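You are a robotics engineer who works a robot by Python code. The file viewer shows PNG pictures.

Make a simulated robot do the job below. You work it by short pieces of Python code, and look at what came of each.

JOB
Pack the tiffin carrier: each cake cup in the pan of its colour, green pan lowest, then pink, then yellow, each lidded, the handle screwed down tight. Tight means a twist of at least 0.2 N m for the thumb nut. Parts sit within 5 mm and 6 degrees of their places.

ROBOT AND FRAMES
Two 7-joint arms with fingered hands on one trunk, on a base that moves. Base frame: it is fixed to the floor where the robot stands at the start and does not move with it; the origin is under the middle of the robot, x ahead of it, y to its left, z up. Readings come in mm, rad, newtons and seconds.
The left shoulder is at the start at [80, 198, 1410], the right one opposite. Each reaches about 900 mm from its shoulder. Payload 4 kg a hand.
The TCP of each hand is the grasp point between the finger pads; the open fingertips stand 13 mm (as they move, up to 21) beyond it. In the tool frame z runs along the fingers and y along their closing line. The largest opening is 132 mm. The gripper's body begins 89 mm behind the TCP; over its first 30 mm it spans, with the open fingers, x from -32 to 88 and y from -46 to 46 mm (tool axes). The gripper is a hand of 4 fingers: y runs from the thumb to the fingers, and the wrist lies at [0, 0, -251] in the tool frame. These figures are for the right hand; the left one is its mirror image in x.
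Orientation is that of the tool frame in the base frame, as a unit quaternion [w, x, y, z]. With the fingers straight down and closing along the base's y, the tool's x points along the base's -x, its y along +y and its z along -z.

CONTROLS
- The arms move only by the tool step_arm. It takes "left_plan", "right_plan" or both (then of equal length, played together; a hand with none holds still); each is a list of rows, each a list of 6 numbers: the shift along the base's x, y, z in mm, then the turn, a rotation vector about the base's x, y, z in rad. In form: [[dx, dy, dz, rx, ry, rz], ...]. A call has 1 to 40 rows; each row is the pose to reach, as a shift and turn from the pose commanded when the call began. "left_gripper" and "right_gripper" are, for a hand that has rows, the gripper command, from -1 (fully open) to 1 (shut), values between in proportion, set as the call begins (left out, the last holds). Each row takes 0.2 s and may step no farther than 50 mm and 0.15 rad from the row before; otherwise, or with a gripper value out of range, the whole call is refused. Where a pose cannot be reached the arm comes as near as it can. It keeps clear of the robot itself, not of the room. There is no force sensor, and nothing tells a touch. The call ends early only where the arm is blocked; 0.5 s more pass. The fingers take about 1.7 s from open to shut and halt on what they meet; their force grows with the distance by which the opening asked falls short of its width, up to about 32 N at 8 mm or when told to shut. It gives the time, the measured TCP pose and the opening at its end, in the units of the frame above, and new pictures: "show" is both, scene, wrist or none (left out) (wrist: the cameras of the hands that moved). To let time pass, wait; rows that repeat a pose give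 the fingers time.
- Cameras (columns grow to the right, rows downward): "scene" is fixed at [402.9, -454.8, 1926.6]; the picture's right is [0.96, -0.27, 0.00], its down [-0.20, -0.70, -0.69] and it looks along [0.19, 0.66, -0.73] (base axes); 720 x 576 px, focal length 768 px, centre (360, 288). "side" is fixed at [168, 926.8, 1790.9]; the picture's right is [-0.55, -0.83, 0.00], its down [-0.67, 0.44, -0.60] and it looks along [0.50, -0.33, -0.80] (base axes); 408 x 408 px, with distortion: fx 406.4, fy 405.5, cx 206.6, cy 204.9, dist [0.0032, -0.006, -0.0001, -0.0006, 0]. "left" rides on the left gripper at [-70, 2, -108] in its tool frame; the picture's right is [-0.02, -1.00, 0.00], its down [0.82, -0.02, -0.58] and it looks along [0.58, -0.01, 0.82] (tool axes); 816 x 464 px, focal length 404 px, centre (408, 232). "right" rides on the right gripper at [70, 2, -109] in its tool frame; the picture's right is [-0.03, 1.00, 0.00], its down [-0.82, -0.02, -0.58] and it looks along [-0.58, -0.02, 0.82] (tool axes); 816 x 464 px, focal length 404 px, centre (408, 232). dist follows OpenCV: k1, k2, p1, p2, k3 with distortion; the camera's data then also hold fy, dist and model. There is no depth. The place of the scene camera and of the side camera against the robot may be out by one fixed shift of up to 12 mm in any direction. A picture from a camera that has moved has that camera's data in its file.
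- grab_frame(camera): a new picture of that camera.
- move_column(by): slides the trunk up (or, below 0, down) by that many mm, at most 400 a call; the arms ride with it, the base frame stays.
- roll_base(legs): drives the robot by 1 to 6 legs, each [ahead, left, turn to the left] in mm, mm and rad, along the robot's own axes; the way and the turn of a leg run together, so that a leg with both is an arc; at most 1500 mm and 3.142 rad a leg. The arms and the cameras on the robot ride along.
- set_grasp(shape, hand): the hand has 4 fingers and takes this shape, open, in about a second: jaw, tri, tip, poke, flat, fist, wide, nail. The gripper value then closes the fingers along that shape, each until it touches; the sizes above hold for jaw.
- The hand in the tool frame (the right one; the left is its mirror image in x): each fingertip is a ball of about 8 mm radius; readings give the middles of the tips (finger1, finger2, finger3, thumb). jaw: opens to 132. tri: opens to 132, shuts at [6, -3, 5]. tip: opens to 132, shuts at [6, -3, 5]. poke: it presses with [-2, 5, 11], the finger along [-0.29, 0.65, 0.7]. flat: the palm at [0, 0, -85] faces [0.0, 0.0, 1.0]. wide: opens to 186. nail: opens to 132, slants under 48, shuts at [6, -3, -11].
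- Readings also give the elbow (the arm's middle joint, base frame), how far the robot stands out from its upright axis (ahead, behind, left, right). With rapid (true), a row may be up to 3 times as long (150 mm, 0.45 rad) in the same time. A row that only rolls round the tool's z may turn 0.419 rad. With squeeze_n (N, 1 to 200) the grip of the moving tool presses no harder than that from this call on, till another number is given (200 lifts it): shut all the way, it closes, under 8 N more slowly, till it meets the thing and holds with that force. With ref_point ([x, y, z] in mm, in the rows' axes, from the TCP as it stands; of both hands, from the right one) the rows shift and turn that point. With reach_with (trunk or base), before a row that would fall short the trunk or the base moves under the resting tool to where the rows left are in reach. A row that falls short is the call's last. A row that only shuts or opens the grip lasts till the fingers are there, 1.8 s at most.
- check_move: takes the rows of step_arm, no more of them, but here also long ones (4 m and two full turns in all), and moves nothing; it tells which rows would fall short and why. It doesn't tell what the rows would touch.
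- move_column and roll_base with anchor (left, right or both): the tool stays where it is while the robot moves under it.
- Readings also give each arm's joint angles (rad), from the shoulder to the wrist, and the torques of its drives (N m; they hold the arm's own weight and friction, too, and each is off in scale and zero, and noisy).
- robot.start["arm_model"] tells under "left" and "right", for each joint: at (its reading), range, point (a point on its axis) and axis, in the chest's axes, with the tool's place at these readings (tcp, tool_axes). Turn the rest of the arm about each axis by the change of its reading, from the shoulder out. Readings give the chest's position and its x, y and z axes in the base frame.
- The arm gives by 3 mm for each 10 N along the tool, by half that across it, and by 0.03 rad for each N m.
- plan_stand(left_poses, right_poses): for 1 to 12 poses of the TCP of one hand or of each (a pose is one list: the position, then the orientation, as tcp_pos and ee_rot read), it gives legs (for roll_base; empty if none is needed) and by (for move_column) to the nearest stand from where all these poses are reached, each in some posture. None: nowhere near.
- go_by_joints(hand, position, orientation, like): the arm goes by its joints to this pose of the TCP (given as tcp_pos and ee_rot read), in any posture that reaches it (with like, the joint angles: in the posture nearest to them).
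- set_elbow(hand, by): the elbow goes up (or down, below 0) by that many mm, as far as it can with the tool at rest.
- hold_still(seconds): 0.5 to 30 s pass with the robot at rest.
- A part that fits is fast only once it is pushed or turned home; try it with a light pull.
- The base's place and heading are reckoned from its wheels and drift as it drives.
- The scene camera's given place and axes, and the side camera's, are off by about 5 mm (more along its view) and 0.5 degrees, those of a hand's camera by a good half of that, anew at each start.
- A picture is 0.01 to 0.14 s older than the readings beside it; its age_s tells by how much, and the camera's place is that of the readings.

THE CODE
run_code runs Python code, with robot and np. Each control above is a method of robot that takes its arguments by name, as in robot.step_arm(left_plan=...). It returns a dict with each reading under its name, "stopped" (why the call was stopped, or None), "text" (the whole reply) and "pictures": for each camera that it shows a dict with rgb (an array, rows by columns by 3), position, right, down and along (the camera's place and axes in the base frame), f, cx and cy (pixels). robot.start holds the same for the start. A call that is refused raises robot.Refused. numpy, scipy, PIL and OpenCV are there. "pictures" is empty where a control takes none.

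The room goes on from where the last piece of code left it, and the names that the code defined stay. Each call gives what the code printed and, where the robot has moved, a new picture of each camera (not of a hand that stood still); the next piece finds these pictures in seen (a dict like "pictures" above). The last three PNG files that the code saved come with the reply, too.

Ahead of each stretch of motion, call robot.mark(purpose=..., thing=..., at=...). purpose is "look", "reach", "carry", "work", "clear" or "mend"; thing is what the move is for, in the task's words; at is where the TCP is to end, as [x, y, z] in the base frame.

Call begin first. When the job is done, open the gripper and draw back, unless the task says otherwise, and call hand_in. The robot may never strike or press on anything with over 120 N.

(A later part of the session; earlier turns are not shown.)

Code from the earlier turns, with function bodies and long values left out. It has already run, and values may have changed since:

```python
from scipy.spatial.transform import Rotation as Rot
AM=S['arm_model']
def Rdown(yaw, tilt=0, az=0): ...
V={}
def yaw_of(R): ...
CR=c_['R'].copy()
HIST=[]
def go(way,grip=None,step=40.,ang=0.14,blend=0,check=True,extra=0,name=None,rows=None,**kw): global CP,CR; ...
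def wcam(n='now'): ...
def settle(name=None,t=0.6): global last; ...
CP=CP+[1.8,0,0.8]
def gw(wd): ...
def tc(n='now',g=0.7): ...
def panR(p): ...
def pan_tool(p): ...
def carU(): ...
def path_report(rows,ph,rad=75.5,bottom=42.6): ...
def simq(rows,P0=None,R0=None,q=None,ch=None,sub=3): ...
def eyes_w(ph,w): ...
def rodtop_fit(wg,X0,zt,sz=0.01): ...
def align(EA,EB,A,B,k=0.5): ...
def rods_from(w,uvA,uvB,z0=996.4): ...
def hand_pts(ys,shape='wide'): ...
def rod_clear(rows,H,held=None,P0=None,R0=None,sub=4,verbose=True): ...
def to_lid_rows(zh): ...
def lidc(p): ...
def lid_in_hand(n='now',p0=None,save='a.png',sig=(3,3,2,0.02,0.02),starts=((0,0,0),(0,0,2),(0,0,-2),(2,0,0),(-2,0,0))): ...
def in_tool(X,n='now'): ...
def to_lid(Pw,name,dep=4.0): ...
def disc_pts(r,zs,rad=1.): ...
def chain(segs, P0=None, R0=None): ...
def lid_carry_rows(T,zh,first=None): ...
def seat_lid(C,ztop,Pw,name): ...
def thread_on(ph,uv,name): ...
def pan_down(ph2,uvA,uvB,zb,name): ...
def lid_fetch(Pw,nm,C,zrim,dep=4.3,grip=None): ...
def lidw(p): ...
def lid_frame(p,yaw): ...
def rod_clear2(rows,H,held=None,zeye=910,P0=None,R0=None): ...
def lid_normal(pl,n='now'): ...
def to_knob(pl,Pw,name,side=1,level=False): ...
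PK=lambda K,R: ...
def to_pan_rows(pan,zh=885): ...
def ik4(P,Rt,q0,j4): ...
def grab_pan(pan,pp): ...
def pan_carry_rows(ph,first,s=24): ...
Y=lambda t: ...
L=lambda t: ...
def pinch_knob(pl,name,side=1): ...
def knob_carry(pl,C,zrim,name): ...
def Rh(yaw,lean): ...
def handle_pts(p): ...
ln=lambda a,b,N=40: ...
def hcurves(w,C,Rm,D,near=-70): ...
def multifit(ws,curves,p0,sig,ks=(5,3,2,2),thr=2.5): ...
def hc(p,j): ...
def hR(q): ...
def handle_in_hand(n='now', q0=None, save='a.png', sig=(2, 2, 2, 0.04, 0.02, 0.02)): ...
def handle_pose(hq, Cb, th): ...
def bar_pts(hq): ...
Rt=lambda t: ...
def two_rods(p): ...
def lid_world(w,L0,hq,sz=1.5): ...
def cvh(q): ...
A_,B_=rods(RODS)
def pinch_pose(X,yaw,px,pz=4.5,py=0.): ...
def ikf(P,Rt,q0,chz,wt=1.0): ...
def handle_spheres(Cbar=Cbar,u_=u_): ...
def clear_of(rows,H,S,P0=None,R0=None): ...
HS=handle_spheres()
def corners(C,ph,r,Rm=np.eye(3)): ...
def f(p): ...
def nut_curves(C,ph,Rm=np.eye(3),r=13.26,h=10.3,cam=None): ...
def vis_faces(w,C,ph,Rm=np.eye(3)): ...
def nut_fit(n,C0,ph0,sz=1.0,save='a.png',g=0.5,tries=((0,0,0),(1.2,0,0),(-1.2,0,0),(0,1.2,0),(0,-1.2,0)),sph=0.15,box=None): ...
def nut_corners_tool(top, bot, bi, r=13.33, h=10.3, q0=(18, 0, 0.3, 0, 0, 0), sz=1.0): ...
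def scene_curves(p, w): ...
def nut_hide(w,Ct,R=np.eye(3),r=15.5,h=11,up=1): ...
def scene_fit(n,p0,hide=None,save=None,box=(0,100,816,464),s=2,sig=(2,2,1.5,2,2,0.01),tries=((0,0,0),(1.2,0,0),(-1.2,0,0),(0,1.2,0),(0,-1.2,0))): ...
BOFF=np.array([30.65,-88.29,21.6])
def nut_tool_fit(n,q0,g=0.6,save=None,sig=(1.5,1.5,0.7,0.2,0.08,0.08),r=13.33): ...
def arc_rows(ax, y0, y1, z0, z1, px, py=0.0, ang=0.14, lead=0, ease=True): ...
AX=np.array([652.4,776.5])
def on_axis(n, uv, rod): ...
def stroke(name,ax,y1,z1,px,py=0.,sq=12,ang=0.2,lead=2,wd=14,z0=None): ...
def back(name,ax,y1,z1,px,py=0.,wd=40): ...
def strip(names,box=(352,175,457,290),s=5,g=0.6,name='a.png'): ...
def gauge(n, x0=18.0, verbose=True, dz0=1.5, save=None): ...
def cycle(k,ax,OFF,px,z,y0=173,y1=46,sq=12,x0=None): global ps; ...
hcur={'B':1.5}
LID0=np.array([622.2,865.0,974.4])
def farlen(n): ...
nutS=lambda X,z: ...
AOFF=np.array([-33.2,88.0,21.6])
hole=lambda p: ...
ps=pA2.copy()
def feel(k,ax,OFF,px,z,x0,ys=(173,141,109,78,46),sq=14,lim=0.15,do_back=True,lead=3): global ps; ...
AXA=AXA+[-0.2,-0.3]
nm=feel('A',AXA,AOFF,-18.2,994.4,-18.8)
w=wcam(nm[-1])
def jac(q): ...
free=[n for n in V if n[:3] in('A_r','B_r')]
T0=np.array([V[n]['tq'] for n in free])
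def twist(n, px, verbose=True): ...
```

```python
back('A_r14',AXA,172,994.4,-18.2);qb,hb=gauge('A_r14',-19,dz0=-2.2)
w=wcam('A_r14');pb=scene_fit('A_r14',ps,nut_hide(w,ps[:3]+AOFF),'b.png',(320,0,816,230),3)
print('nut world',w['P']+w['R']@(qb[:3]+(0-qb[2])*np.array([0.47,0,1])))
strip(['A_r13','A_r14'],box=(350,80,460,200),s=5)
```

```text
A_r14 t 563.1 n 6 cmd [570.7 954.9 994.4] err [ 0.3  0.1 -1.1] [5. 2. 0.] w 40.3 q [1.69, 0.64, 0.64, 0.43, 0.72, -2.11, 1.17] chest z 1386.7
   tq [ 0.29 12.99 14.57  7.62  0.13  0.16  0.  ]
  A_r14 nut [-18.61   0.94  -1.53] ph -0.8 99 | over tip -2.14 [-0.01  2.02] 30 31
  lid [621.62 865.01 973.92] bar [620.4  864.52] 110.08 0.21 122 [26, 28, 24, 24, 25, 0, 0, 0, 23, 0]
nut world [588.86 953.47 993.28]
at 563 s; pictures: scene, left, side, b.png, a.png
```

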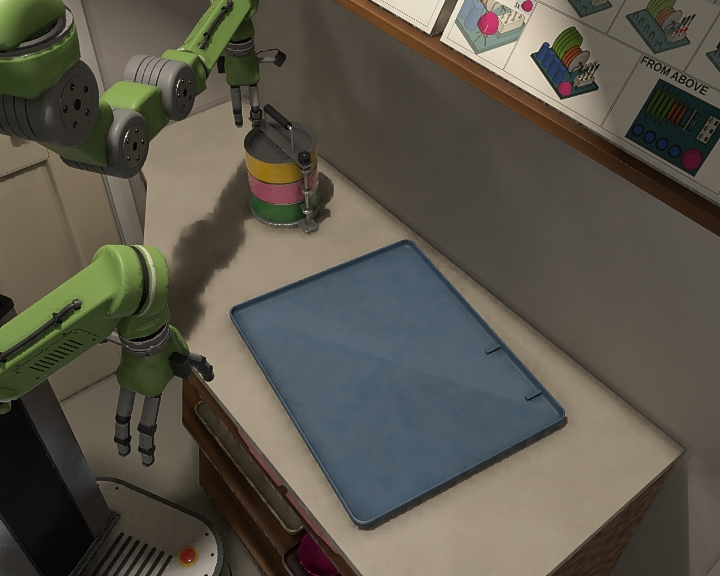

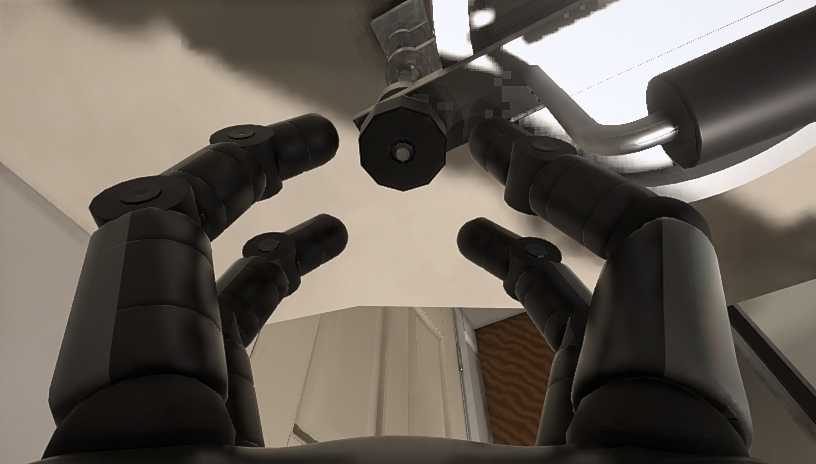

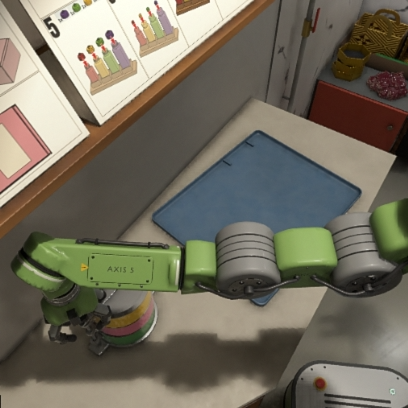

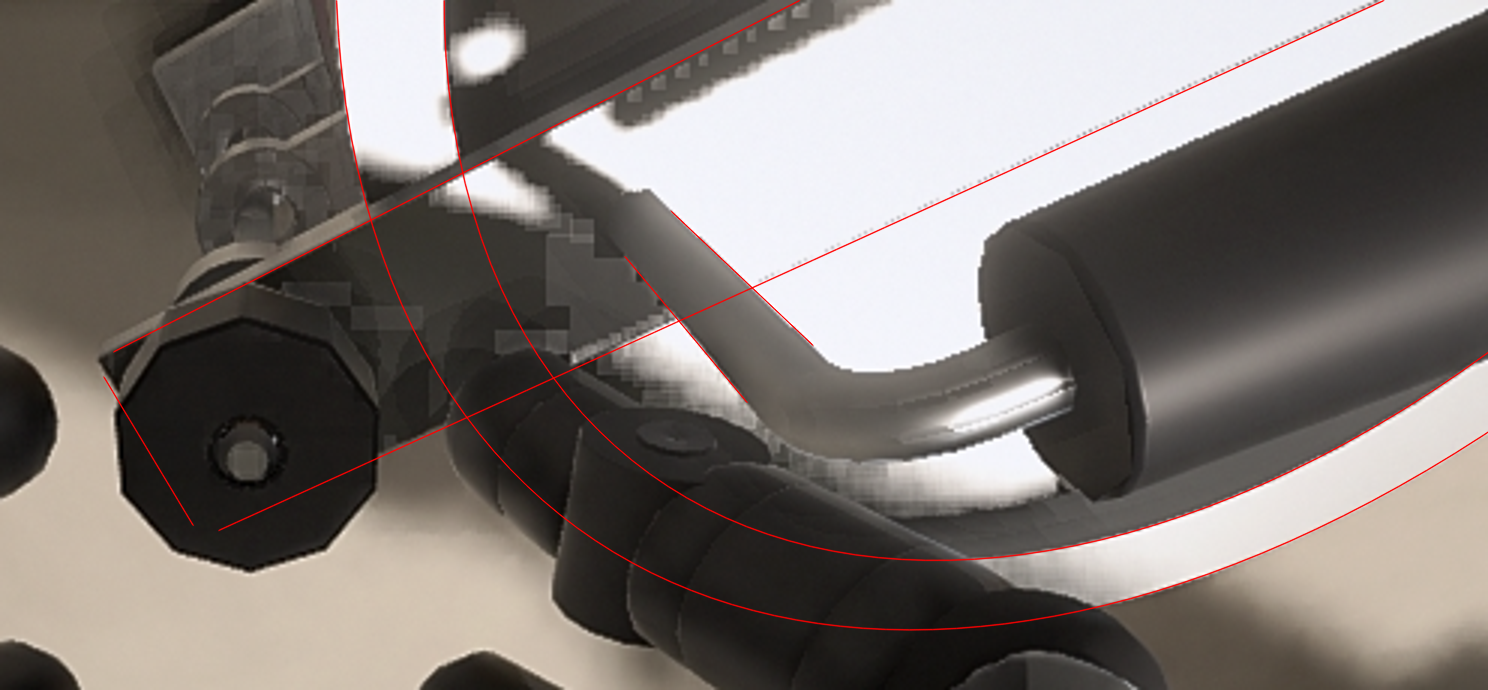

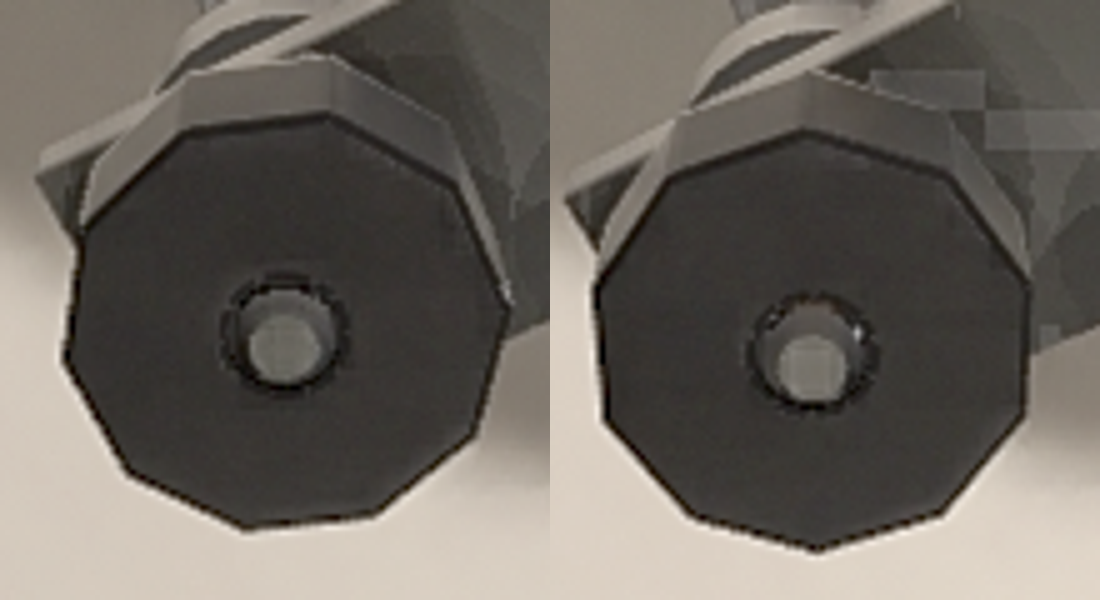

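```python
def tighten(name,k,ax,OFF,px,y,z,x0,lead=0,sq=30,py=0.4):
    rows=arc_rows(ax,yaw_of(CR),y,CP[2],z,px,py,ang=0.08,lead=lead)
    r=go(None,rows=rows,grip=gw(12),squeeze_n=sq,name=name);print('   tq',V[name]['tq'],r['left_fingertips'])
    qt,ht=gauge(name,x0,dz0=hcur[k]);tw,F=twist(name,px)
    w=wcam(name);p=scene_fit(name,ps,nut_hide(w,ps[:3]+OFF),tries=((0,0,0),(1,0,0),(0,1,0),(-1,0,0),(0,-1,0)))
    print('  => nut angle',round((yaw_of(w['R'])-np.degrees(qt[3]))%36,1));return tw,qt,p
hcur['A']=-2.2;print('nut angle',(yaw_of(wcam('A_r14')['R'])-np.degrees(qb[3]))%36)
tighten('A_f1','A',AXA,AOFF,-18.2,156,994.3,-18.6,lead=4)
strip(['A_r14','A_f1'],box=(330,60,480,210),s=5)
```

```text
nut angle 28.802832813873152
A_f1 t 566.1 n 9 cmd [571.9 959.4 994.3] err [-1.3 -0.1 -0.6] [ 5. -1.  2.] w 15.6 q [1.69, 0.68, 0.58, 0.45, 0.72, -2.11, 0.88] chest z 1386.7
   tq [-1.17 13.48 14.15  8.53  0.38  0.23 -0.18] [[-18.0, 16.8, 5.4], [17.6, 3.7, 1.1], [17.7, -6.0, 1.2], [-20.3, -15.3, 5.1]]
  A_f1 nut [-19.15   1.15  -1.18] ph -15.0 83 | over tip -2.17 [0.08 2.03] 31 31
  A_f1 j7 -0.18 force (tool) [-1.5  0.3] twist 0.187
  lid [621.11 864.51 974.8 ] bar [619.85 864.3 ] 109.63 0.2 142 [42, 41, 24, 24, 15, 0, 0, 0, 13, 0]
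  => nut angle 27.1
at 566 s; pictures: scene, left, side, a.png
```

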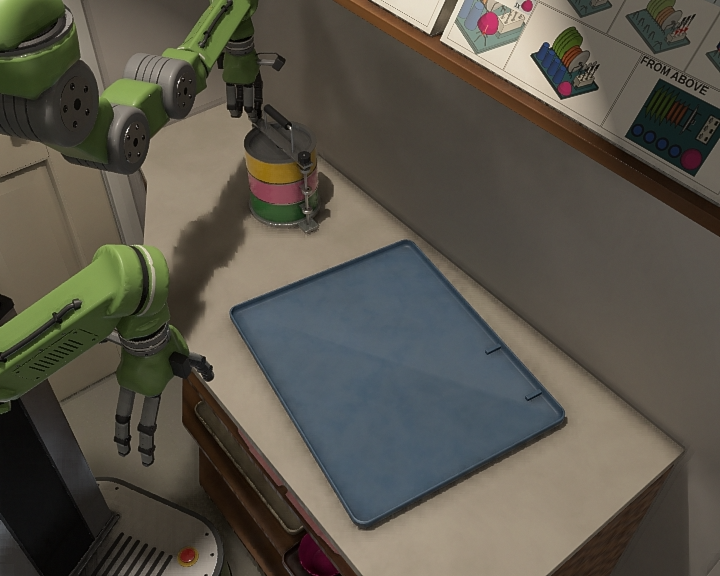

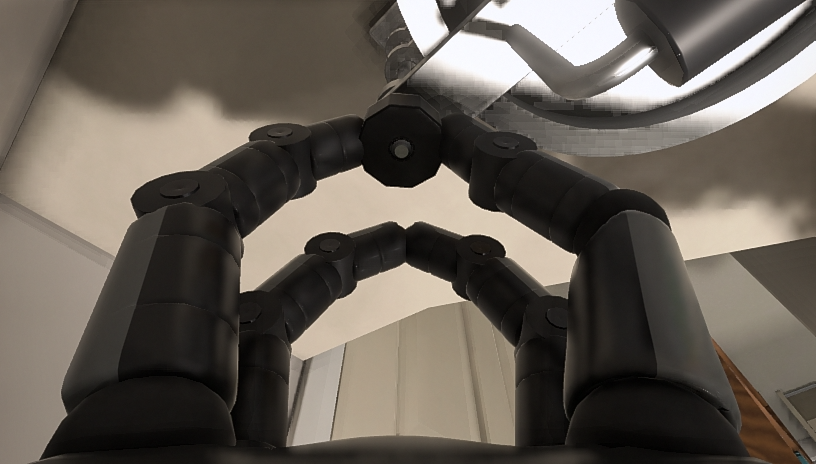

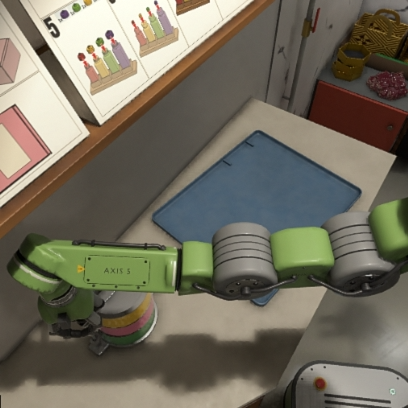

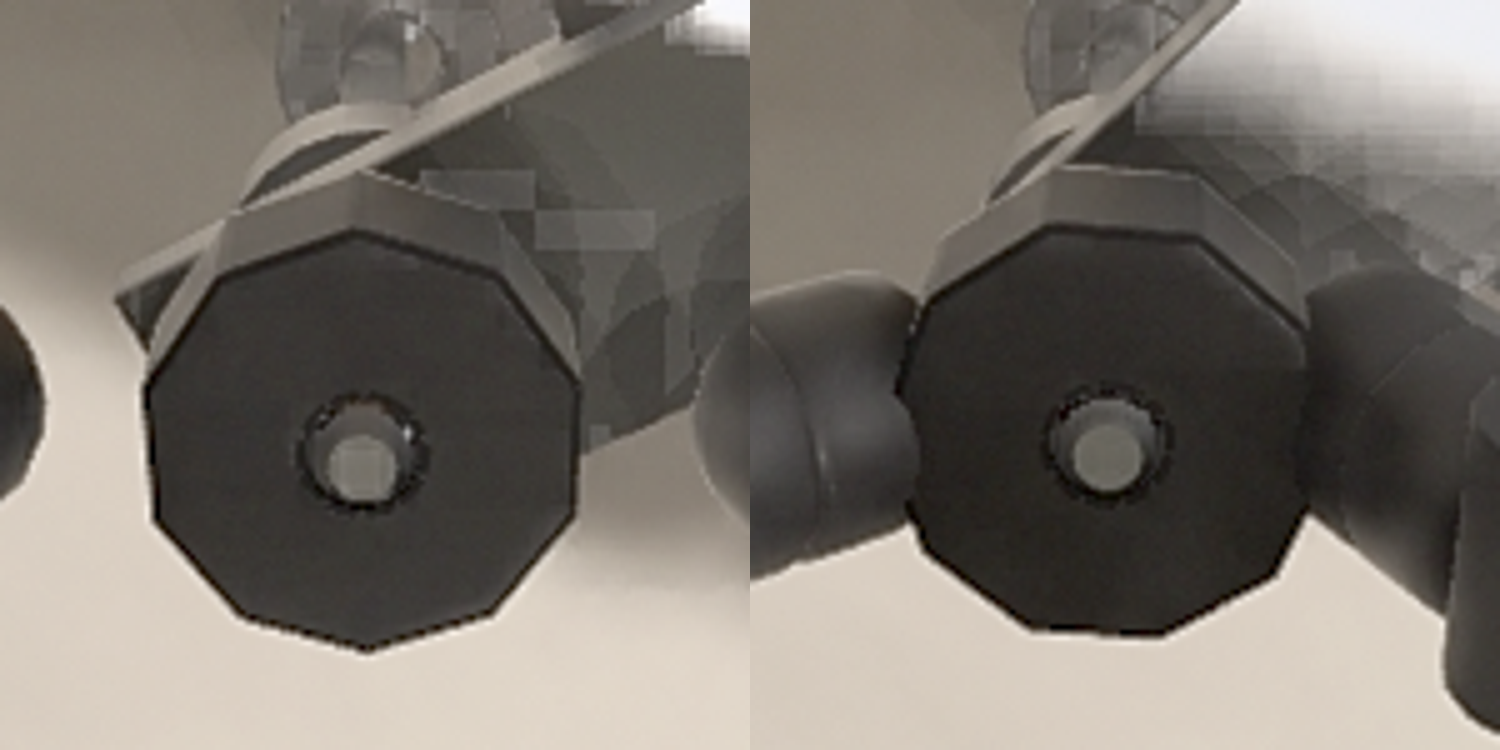

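```python
tighten('A_f2','A',AXA,AOFF,-18.2,140,994.3,-18.6)
strip(['A_f1','A_f2'],box=(330,60,480,210),s=5)
```

```text
A_f2 t 567.6 n 5 cmd [574.5 963.8 994.3] err [-0.8  1.1 -0. ] [-3. -1.  7.] w 16.4 q [1.7, 0.73, 0.51, 0.46, 0.72, -2.1, 0.61] chest z 1386.7
   tq [-0.45 14.17 14.09  7.89  0.17 -0.07 -0.28] [[-18.0, 16.8, 5.4], [18.0, 5.3, 0.9], [17.7, -6.0, 1.2], [-20.6, -15.8, 4.4]]
  A_f2 nut [-19.14   0.86  -1.45] ph 4.1 84 | over tip -2.31 [0.08 2.  ] 30 30
  A_f2 j7 -0.28 force (tool) [-0.3 -0. ] twist 0.279
  lid [621.38 865.29 975.16] bar [620.22 864.89] 109.87 0.23 124 [46, 32, 24, 13, 12, 0, 0, 0, 9, 0]
  => nut angle 28.3
at 568 s; pictures: scene, left, side, a.png
```

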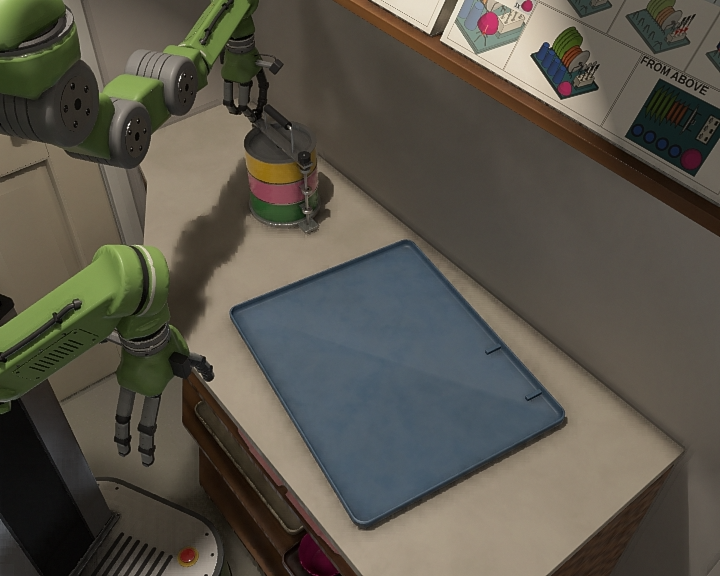

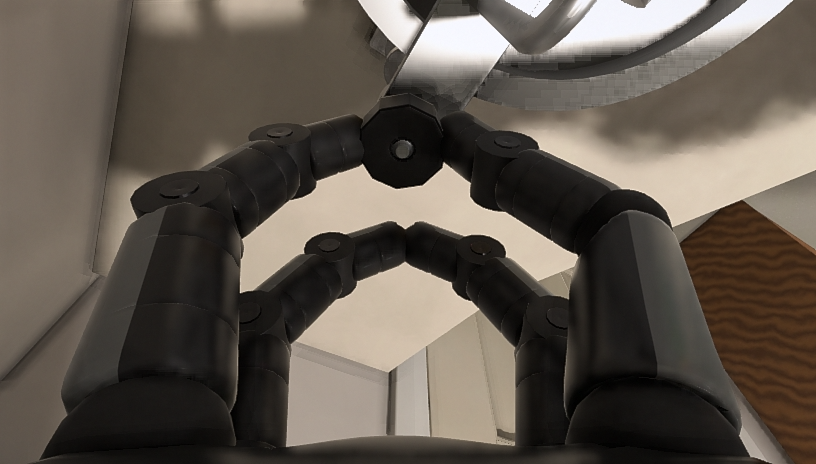

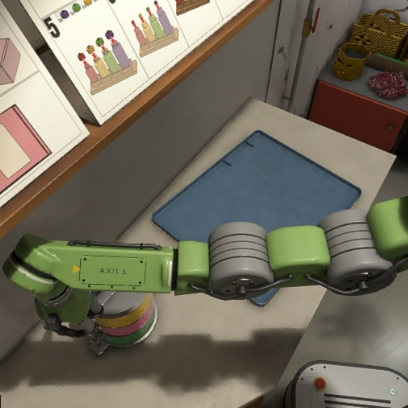

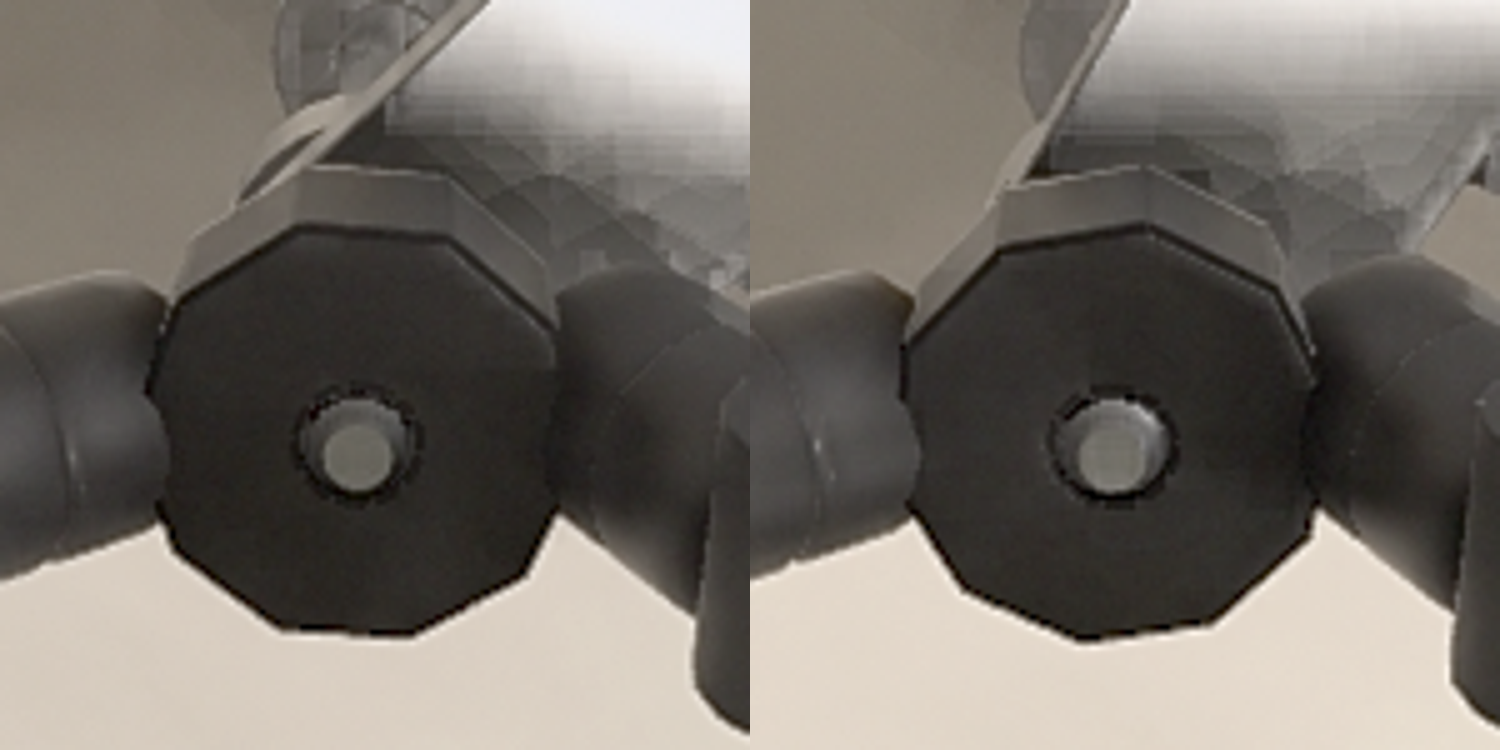

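```python
tighten('A_f3','A',AXA,AOFF,-18.2,124,994.3,-18.6,sq=32)
strip(['A_f2','A_f3'],box=(330,60,480,210),s=5)
```

```text
A_f3 t 569.1 n 5 cmd [578.2 967.3 994.3] err [ 2.2 -2.3 -0.1] [-4. -3. -0.] w 15.8 q [1.69, 0.78, 0.45, 0.47, 0.72, -2.09, 0.32] chest z 1387.7
   tq [ 3.91 15.21 14.37  8.62 -1.04 -0.31 -0.17] [[-18.0, 16.8, 5.4], [18.0, 5.3, 0.9], [17.7, -6.0, 1.2], [-19.2, -16.0, 4.6]]
  A_f3 nut [-17.08   0.28   0.09] ph -5.4 42 | over tip -3.73 [-0.49  1.92] 12 20
  A_f3 j7 -0.17 force (tool) [5.9 0.4] twist 0.17
  lid [621.02 865.17 974.24] bar [620.26 864.78] 110.42 0.25 98 [40, 28, 24, 8, 13, 0, 0, 0, 13, 0]
  => nut angle 21.4
at 569 s; pictures: scene, left, side, a.png
```

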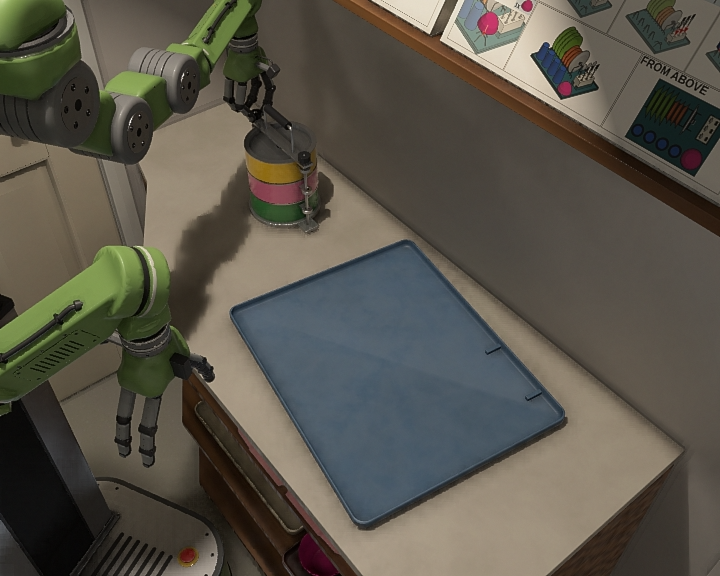

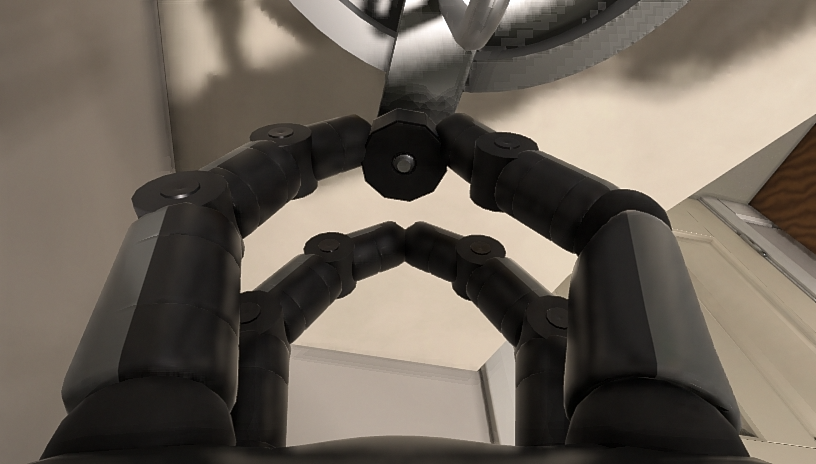

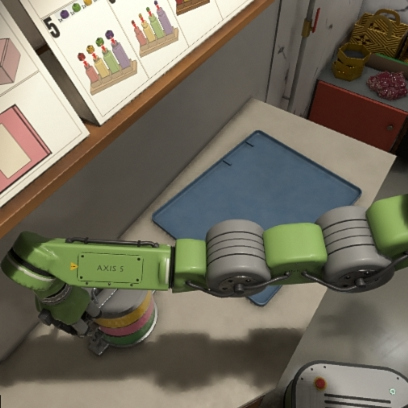

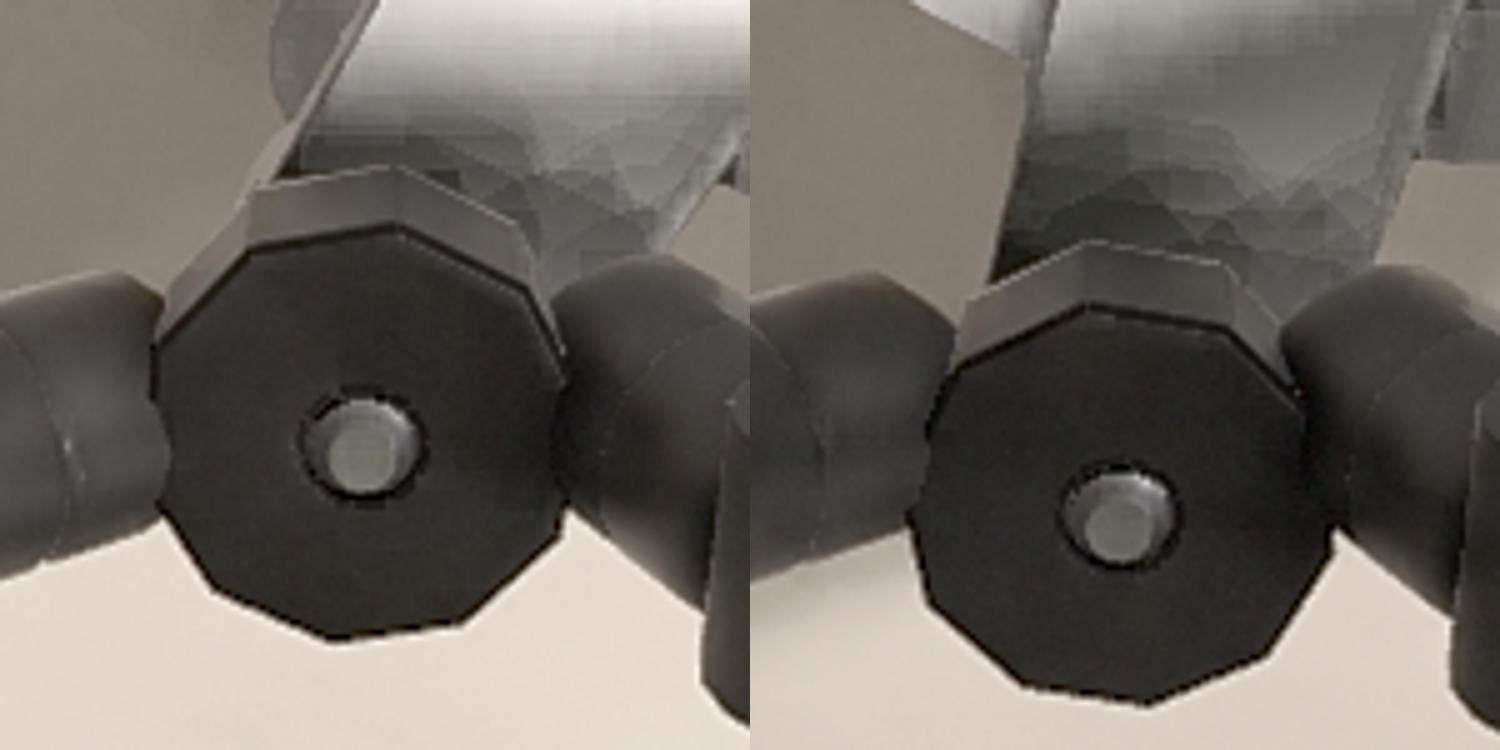

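```python
robot.mark(purpose='clear',thing='thumb nut',at=[float(x) for x in pinch_pose(np.r_[AXA,1017],172,-18.2)[0]])
rows=arc_rows(AXA,yaw_of(CR),172,CP[2],1003,-18.2,0,ang=0.15,lead=2)
go(None,rows=rows,grip=gw(44),name='A_rel');print(last['left_fingertips'])
w=wcam('A_rel');pb=scene_fit('A_rel',ps,nut_hide(w,ps[:3]+AOFF),'b.png',(320,0,816,230),3)
pn=nut_fit('A_rel',pb[:3]+AOFF+[0,0,-2.2],np.radians(26),sz=0.5,g=0.6)
```

```text
A_rel t 572.4 n 9 cmd [ 570.7  954.9 1003. ] err [-0.1  0.5 -0.4] [1. 2. 1.] w 43.6 q [1.69, 0.65, 0.66, 0.41, 0.74, -2.13, 1.18] chest z 1386.5
[[-17.9, 30.5, 5.2], [18.5, 28.9, 5.1], [18.6, -30.2, 4.9], [-18.7, -29.6, 6.1]]
  lid [620.92 865.23 974.43] bar [619.66 864.68] 110.12 0.21 137 [34, 31, 24, 24, 29, 0, 0, 0, 21, 0]
  nut top [589.11 953.44 996.07] ph 25.5 0.2 93 in tool [-18.66   0.57   6.54]
at 572 s; pictures: scene, left, side, b.png, a.png
```

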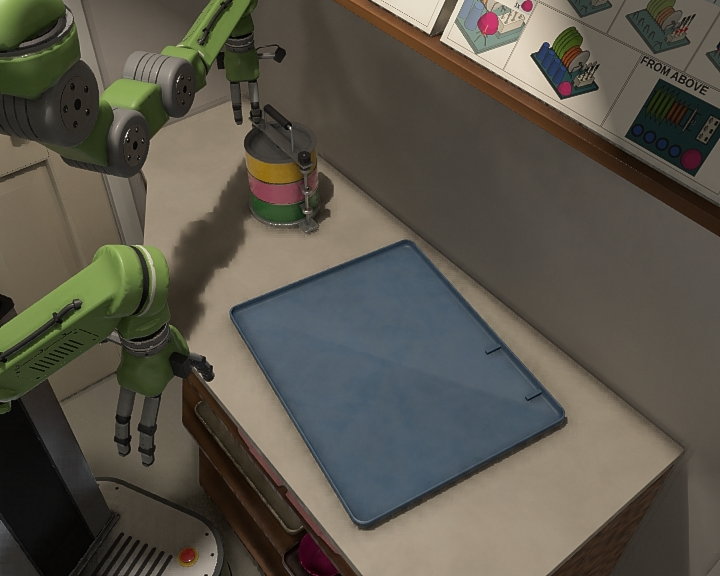

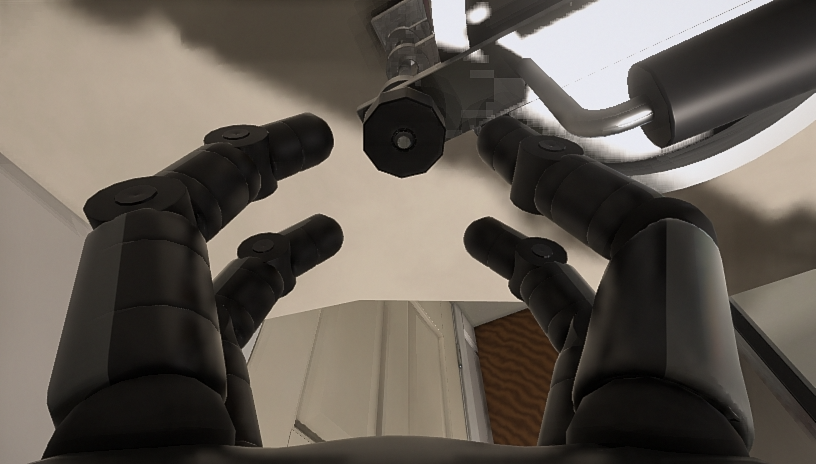

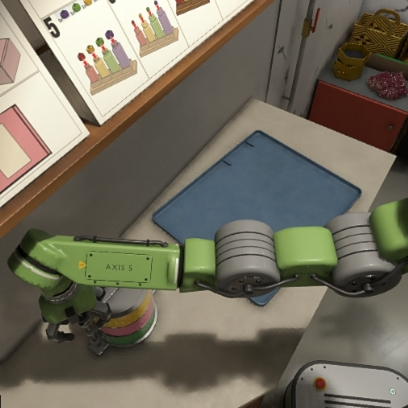

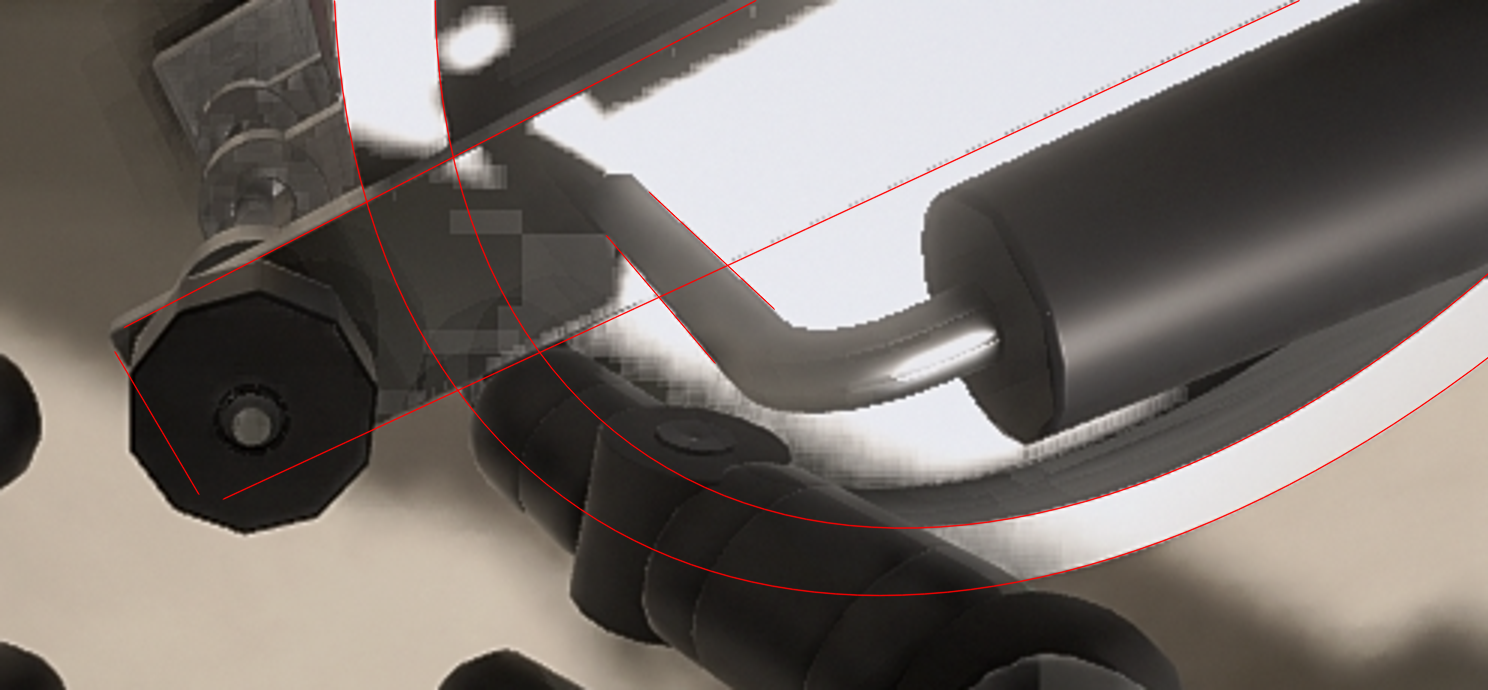

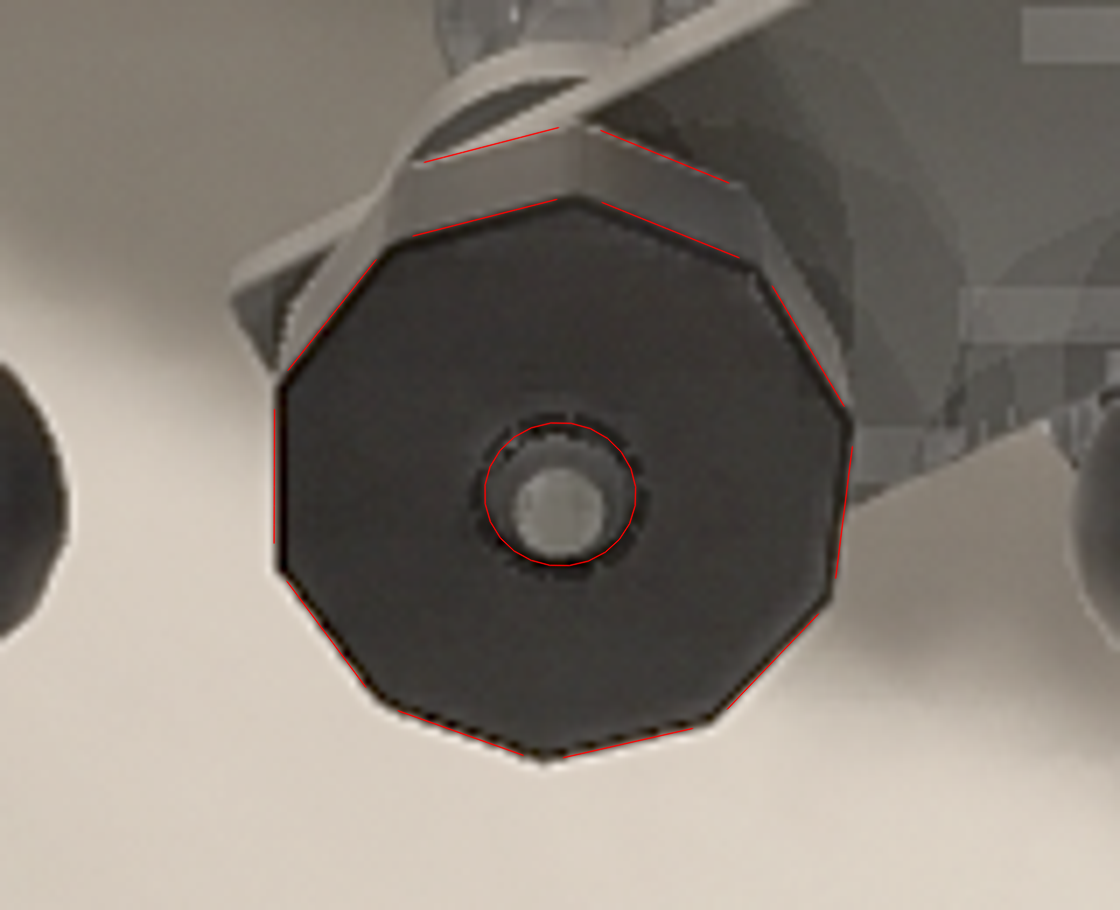

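```python
PB,RB=pinch_pose(np.r_[AX+[-0.2,0],995.6-4.5],173,18.1)
way=[(CP+[-4,0,15],CR),(np.array([530,915,1019.]),CR),(np.array([545,790,1019.]),Rdown(172.5)),(np.array([635,735,1019.]),RB),(PB+[0,-1,22],RB),(PB,RB)]
rows=chain([(way[:-1],dict(step=36,blend=16,slow_end=True)),(way[-1:],dict(step=9,slow_end=True))])
print(len(rows),robot.check_move(left_plan=rows)['text']);Q=simq(rows);print(np.round(Q[::2],2))
print(clear_of(rows,hand_pts([30]*4,'jaw'),np.r_[HS,nutS(B_,995),nutS(A_,994)]));print(np.round(CP+np.array(rows)[:,:3]))
```

```text
15 every row is in reach
left fingertips at the last pose, as now bent (base frame): [[691.0, 803.0, 991.0], [655.0, 806.0, 991.0], [648.0, 748.0, 990.0], [684.0, 743.0, 989.0]]
[[ 1.7   0.57  0.77  0.42  0.79 -2.22  1.23]
 [ 1.68  0.19  1.13  0.54  0.9  -2.38  1.36]
 [ 1.58 -0.08  1.36  0.62  0.95 -2.45  1.51]
 [ 1.44 -0.16  1.43  0.63  0.94 -2.45  1.65]
 [ 1.31 -0.01  1.34  0.54  0.9  -2.39  1.75]
 [ 1.33  0.26  1.12  0.45  0.85 -2.31  1.68]
 [ 1.33  0.26  1.09  0.47  0.82 -2.28  1.65]
 [ 1.33  0.25  1.06  0.48  0.81 -2.25  1.63]]
[14. 19. 35. 30. 35. 39. 20. 13. 11.  1.  8.  8.  8.  8.  8.]
[[ 560.  948. 1017.]
 [ 537.  922. 1019.]
 [ 533.  890. 1019.]
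 [ 537.  856. 1019.]
 [ 541.  822. 1019.]
 [ 549.  790. 1019.]
 [ 577.  771. 1019.]
 [ 606.  753. 1019.]
 [ 636.  741. 1019.]
 [ 661.  763. 1018.]
 [ 670.  773. 1018.]
 [ 670.  773. 1013.]
 [ 670.  774. 1006.]
 [ 670.  774.  999.]
 [ 670.  774.  996.]]
at 572 s; pictures: scene, side
```

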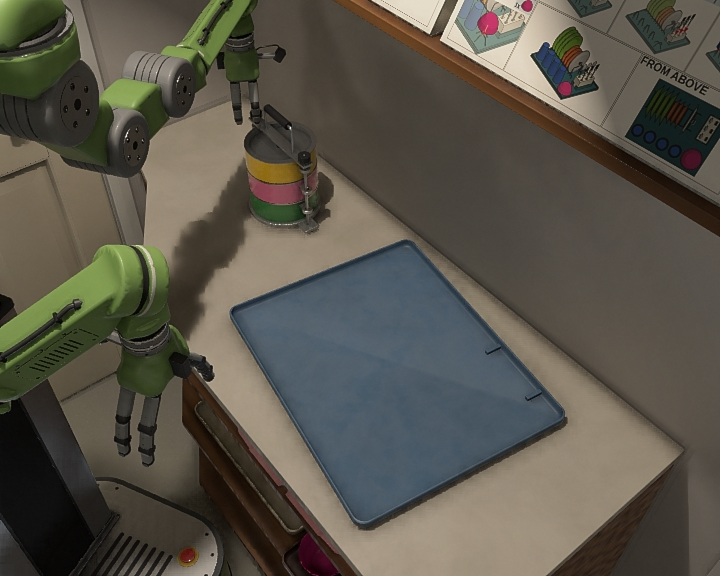

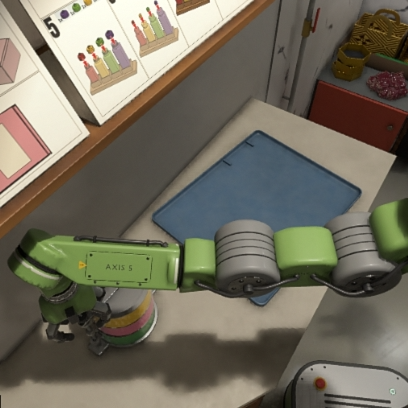

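```python
way=[(CP+[-4,0,15],CR),(np.array([528,915,1019.]),CR),(np.array([540,785,1020.]),Rdown(172.5)),(np.array([625,718,1020.]),RB),(np.array([678,732,1020.]),RB),(PB+[1,-2,22],RB),(PB,RB)]
rows=chain([(way[:-1],dict(step=34,blend=14,slow_end=True)),(way[-1:],dict(step=9,slow_end=True))])
dense=[list(np.array(a)*(1-t)+np.array(b)*t) for a,b in zip([[0]*6]+rows[:-1],rows) for t in(0.33,0.67,1)]
cl=clear_of(dense,hand_pts([30]*4,'jaw'),np.r_[HS,nutS(B_,995),nutS(A_,994)]);print(len(rows),cl);assert cl.min()>=7
robot.mark(purpose='reach',thing='thumb nut',at=[float(x) for x in PB])
go(None,rows=rows,name='B_r11');settle()
qb,hb=gauge('B_r11',17.1,dz0=-1.2,save='a.png')
w=wcam('B_r11');ps=scene_fit('B_r11',np.r_[LID0,620.5,864.5,np.radians(109.7)],nut_hide(w,LID0+BOFF),'b.png',(0,100,480,420),3)
```

```text
17 [ 9. 11. 15. 13. 15. 18. 22. 27. 33. 39. 36. 35. 33. 35. 38. 40. 43. 46. 43. 41. 38. 33. 29. 28. 27. 22. 19. 16. 16. 19. 19. 14. 12. 11. 11. 11. 11. 10.  9.  9.  9.  8.
  8.  8.  8.  8.  8.  8.  8.  8.  8.]
B_r11 t 576.4 n 17 cmd [670.2 774.3 995.6] err [-1.8 -0.5 -0.8] [ 3. -2. -1.] w 43.5 q [1.33, 0.24, 1.06, 0.51, 0.82, -2.26, 1.63] chest z 1386.9
  settled t 576.4 moved [0. 0. 0.] err [-1.8 -0.5 -0.8] [ 3. -2. -1.] w 43.5
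  B_r11 nut [16.21  0.74 -1.38] ph -9.1 90 | over tip -1.05 [-0.05  2.08] 31 31
  lid [620.35 864.81 974.23] bar [619.56 863.67] 109.81 0.26 205 [92, 73, 0, 0, 14, 0, 12, 21, 10, 9]
at 576 s; pictures: scene, left, side, a.png, b.png
```

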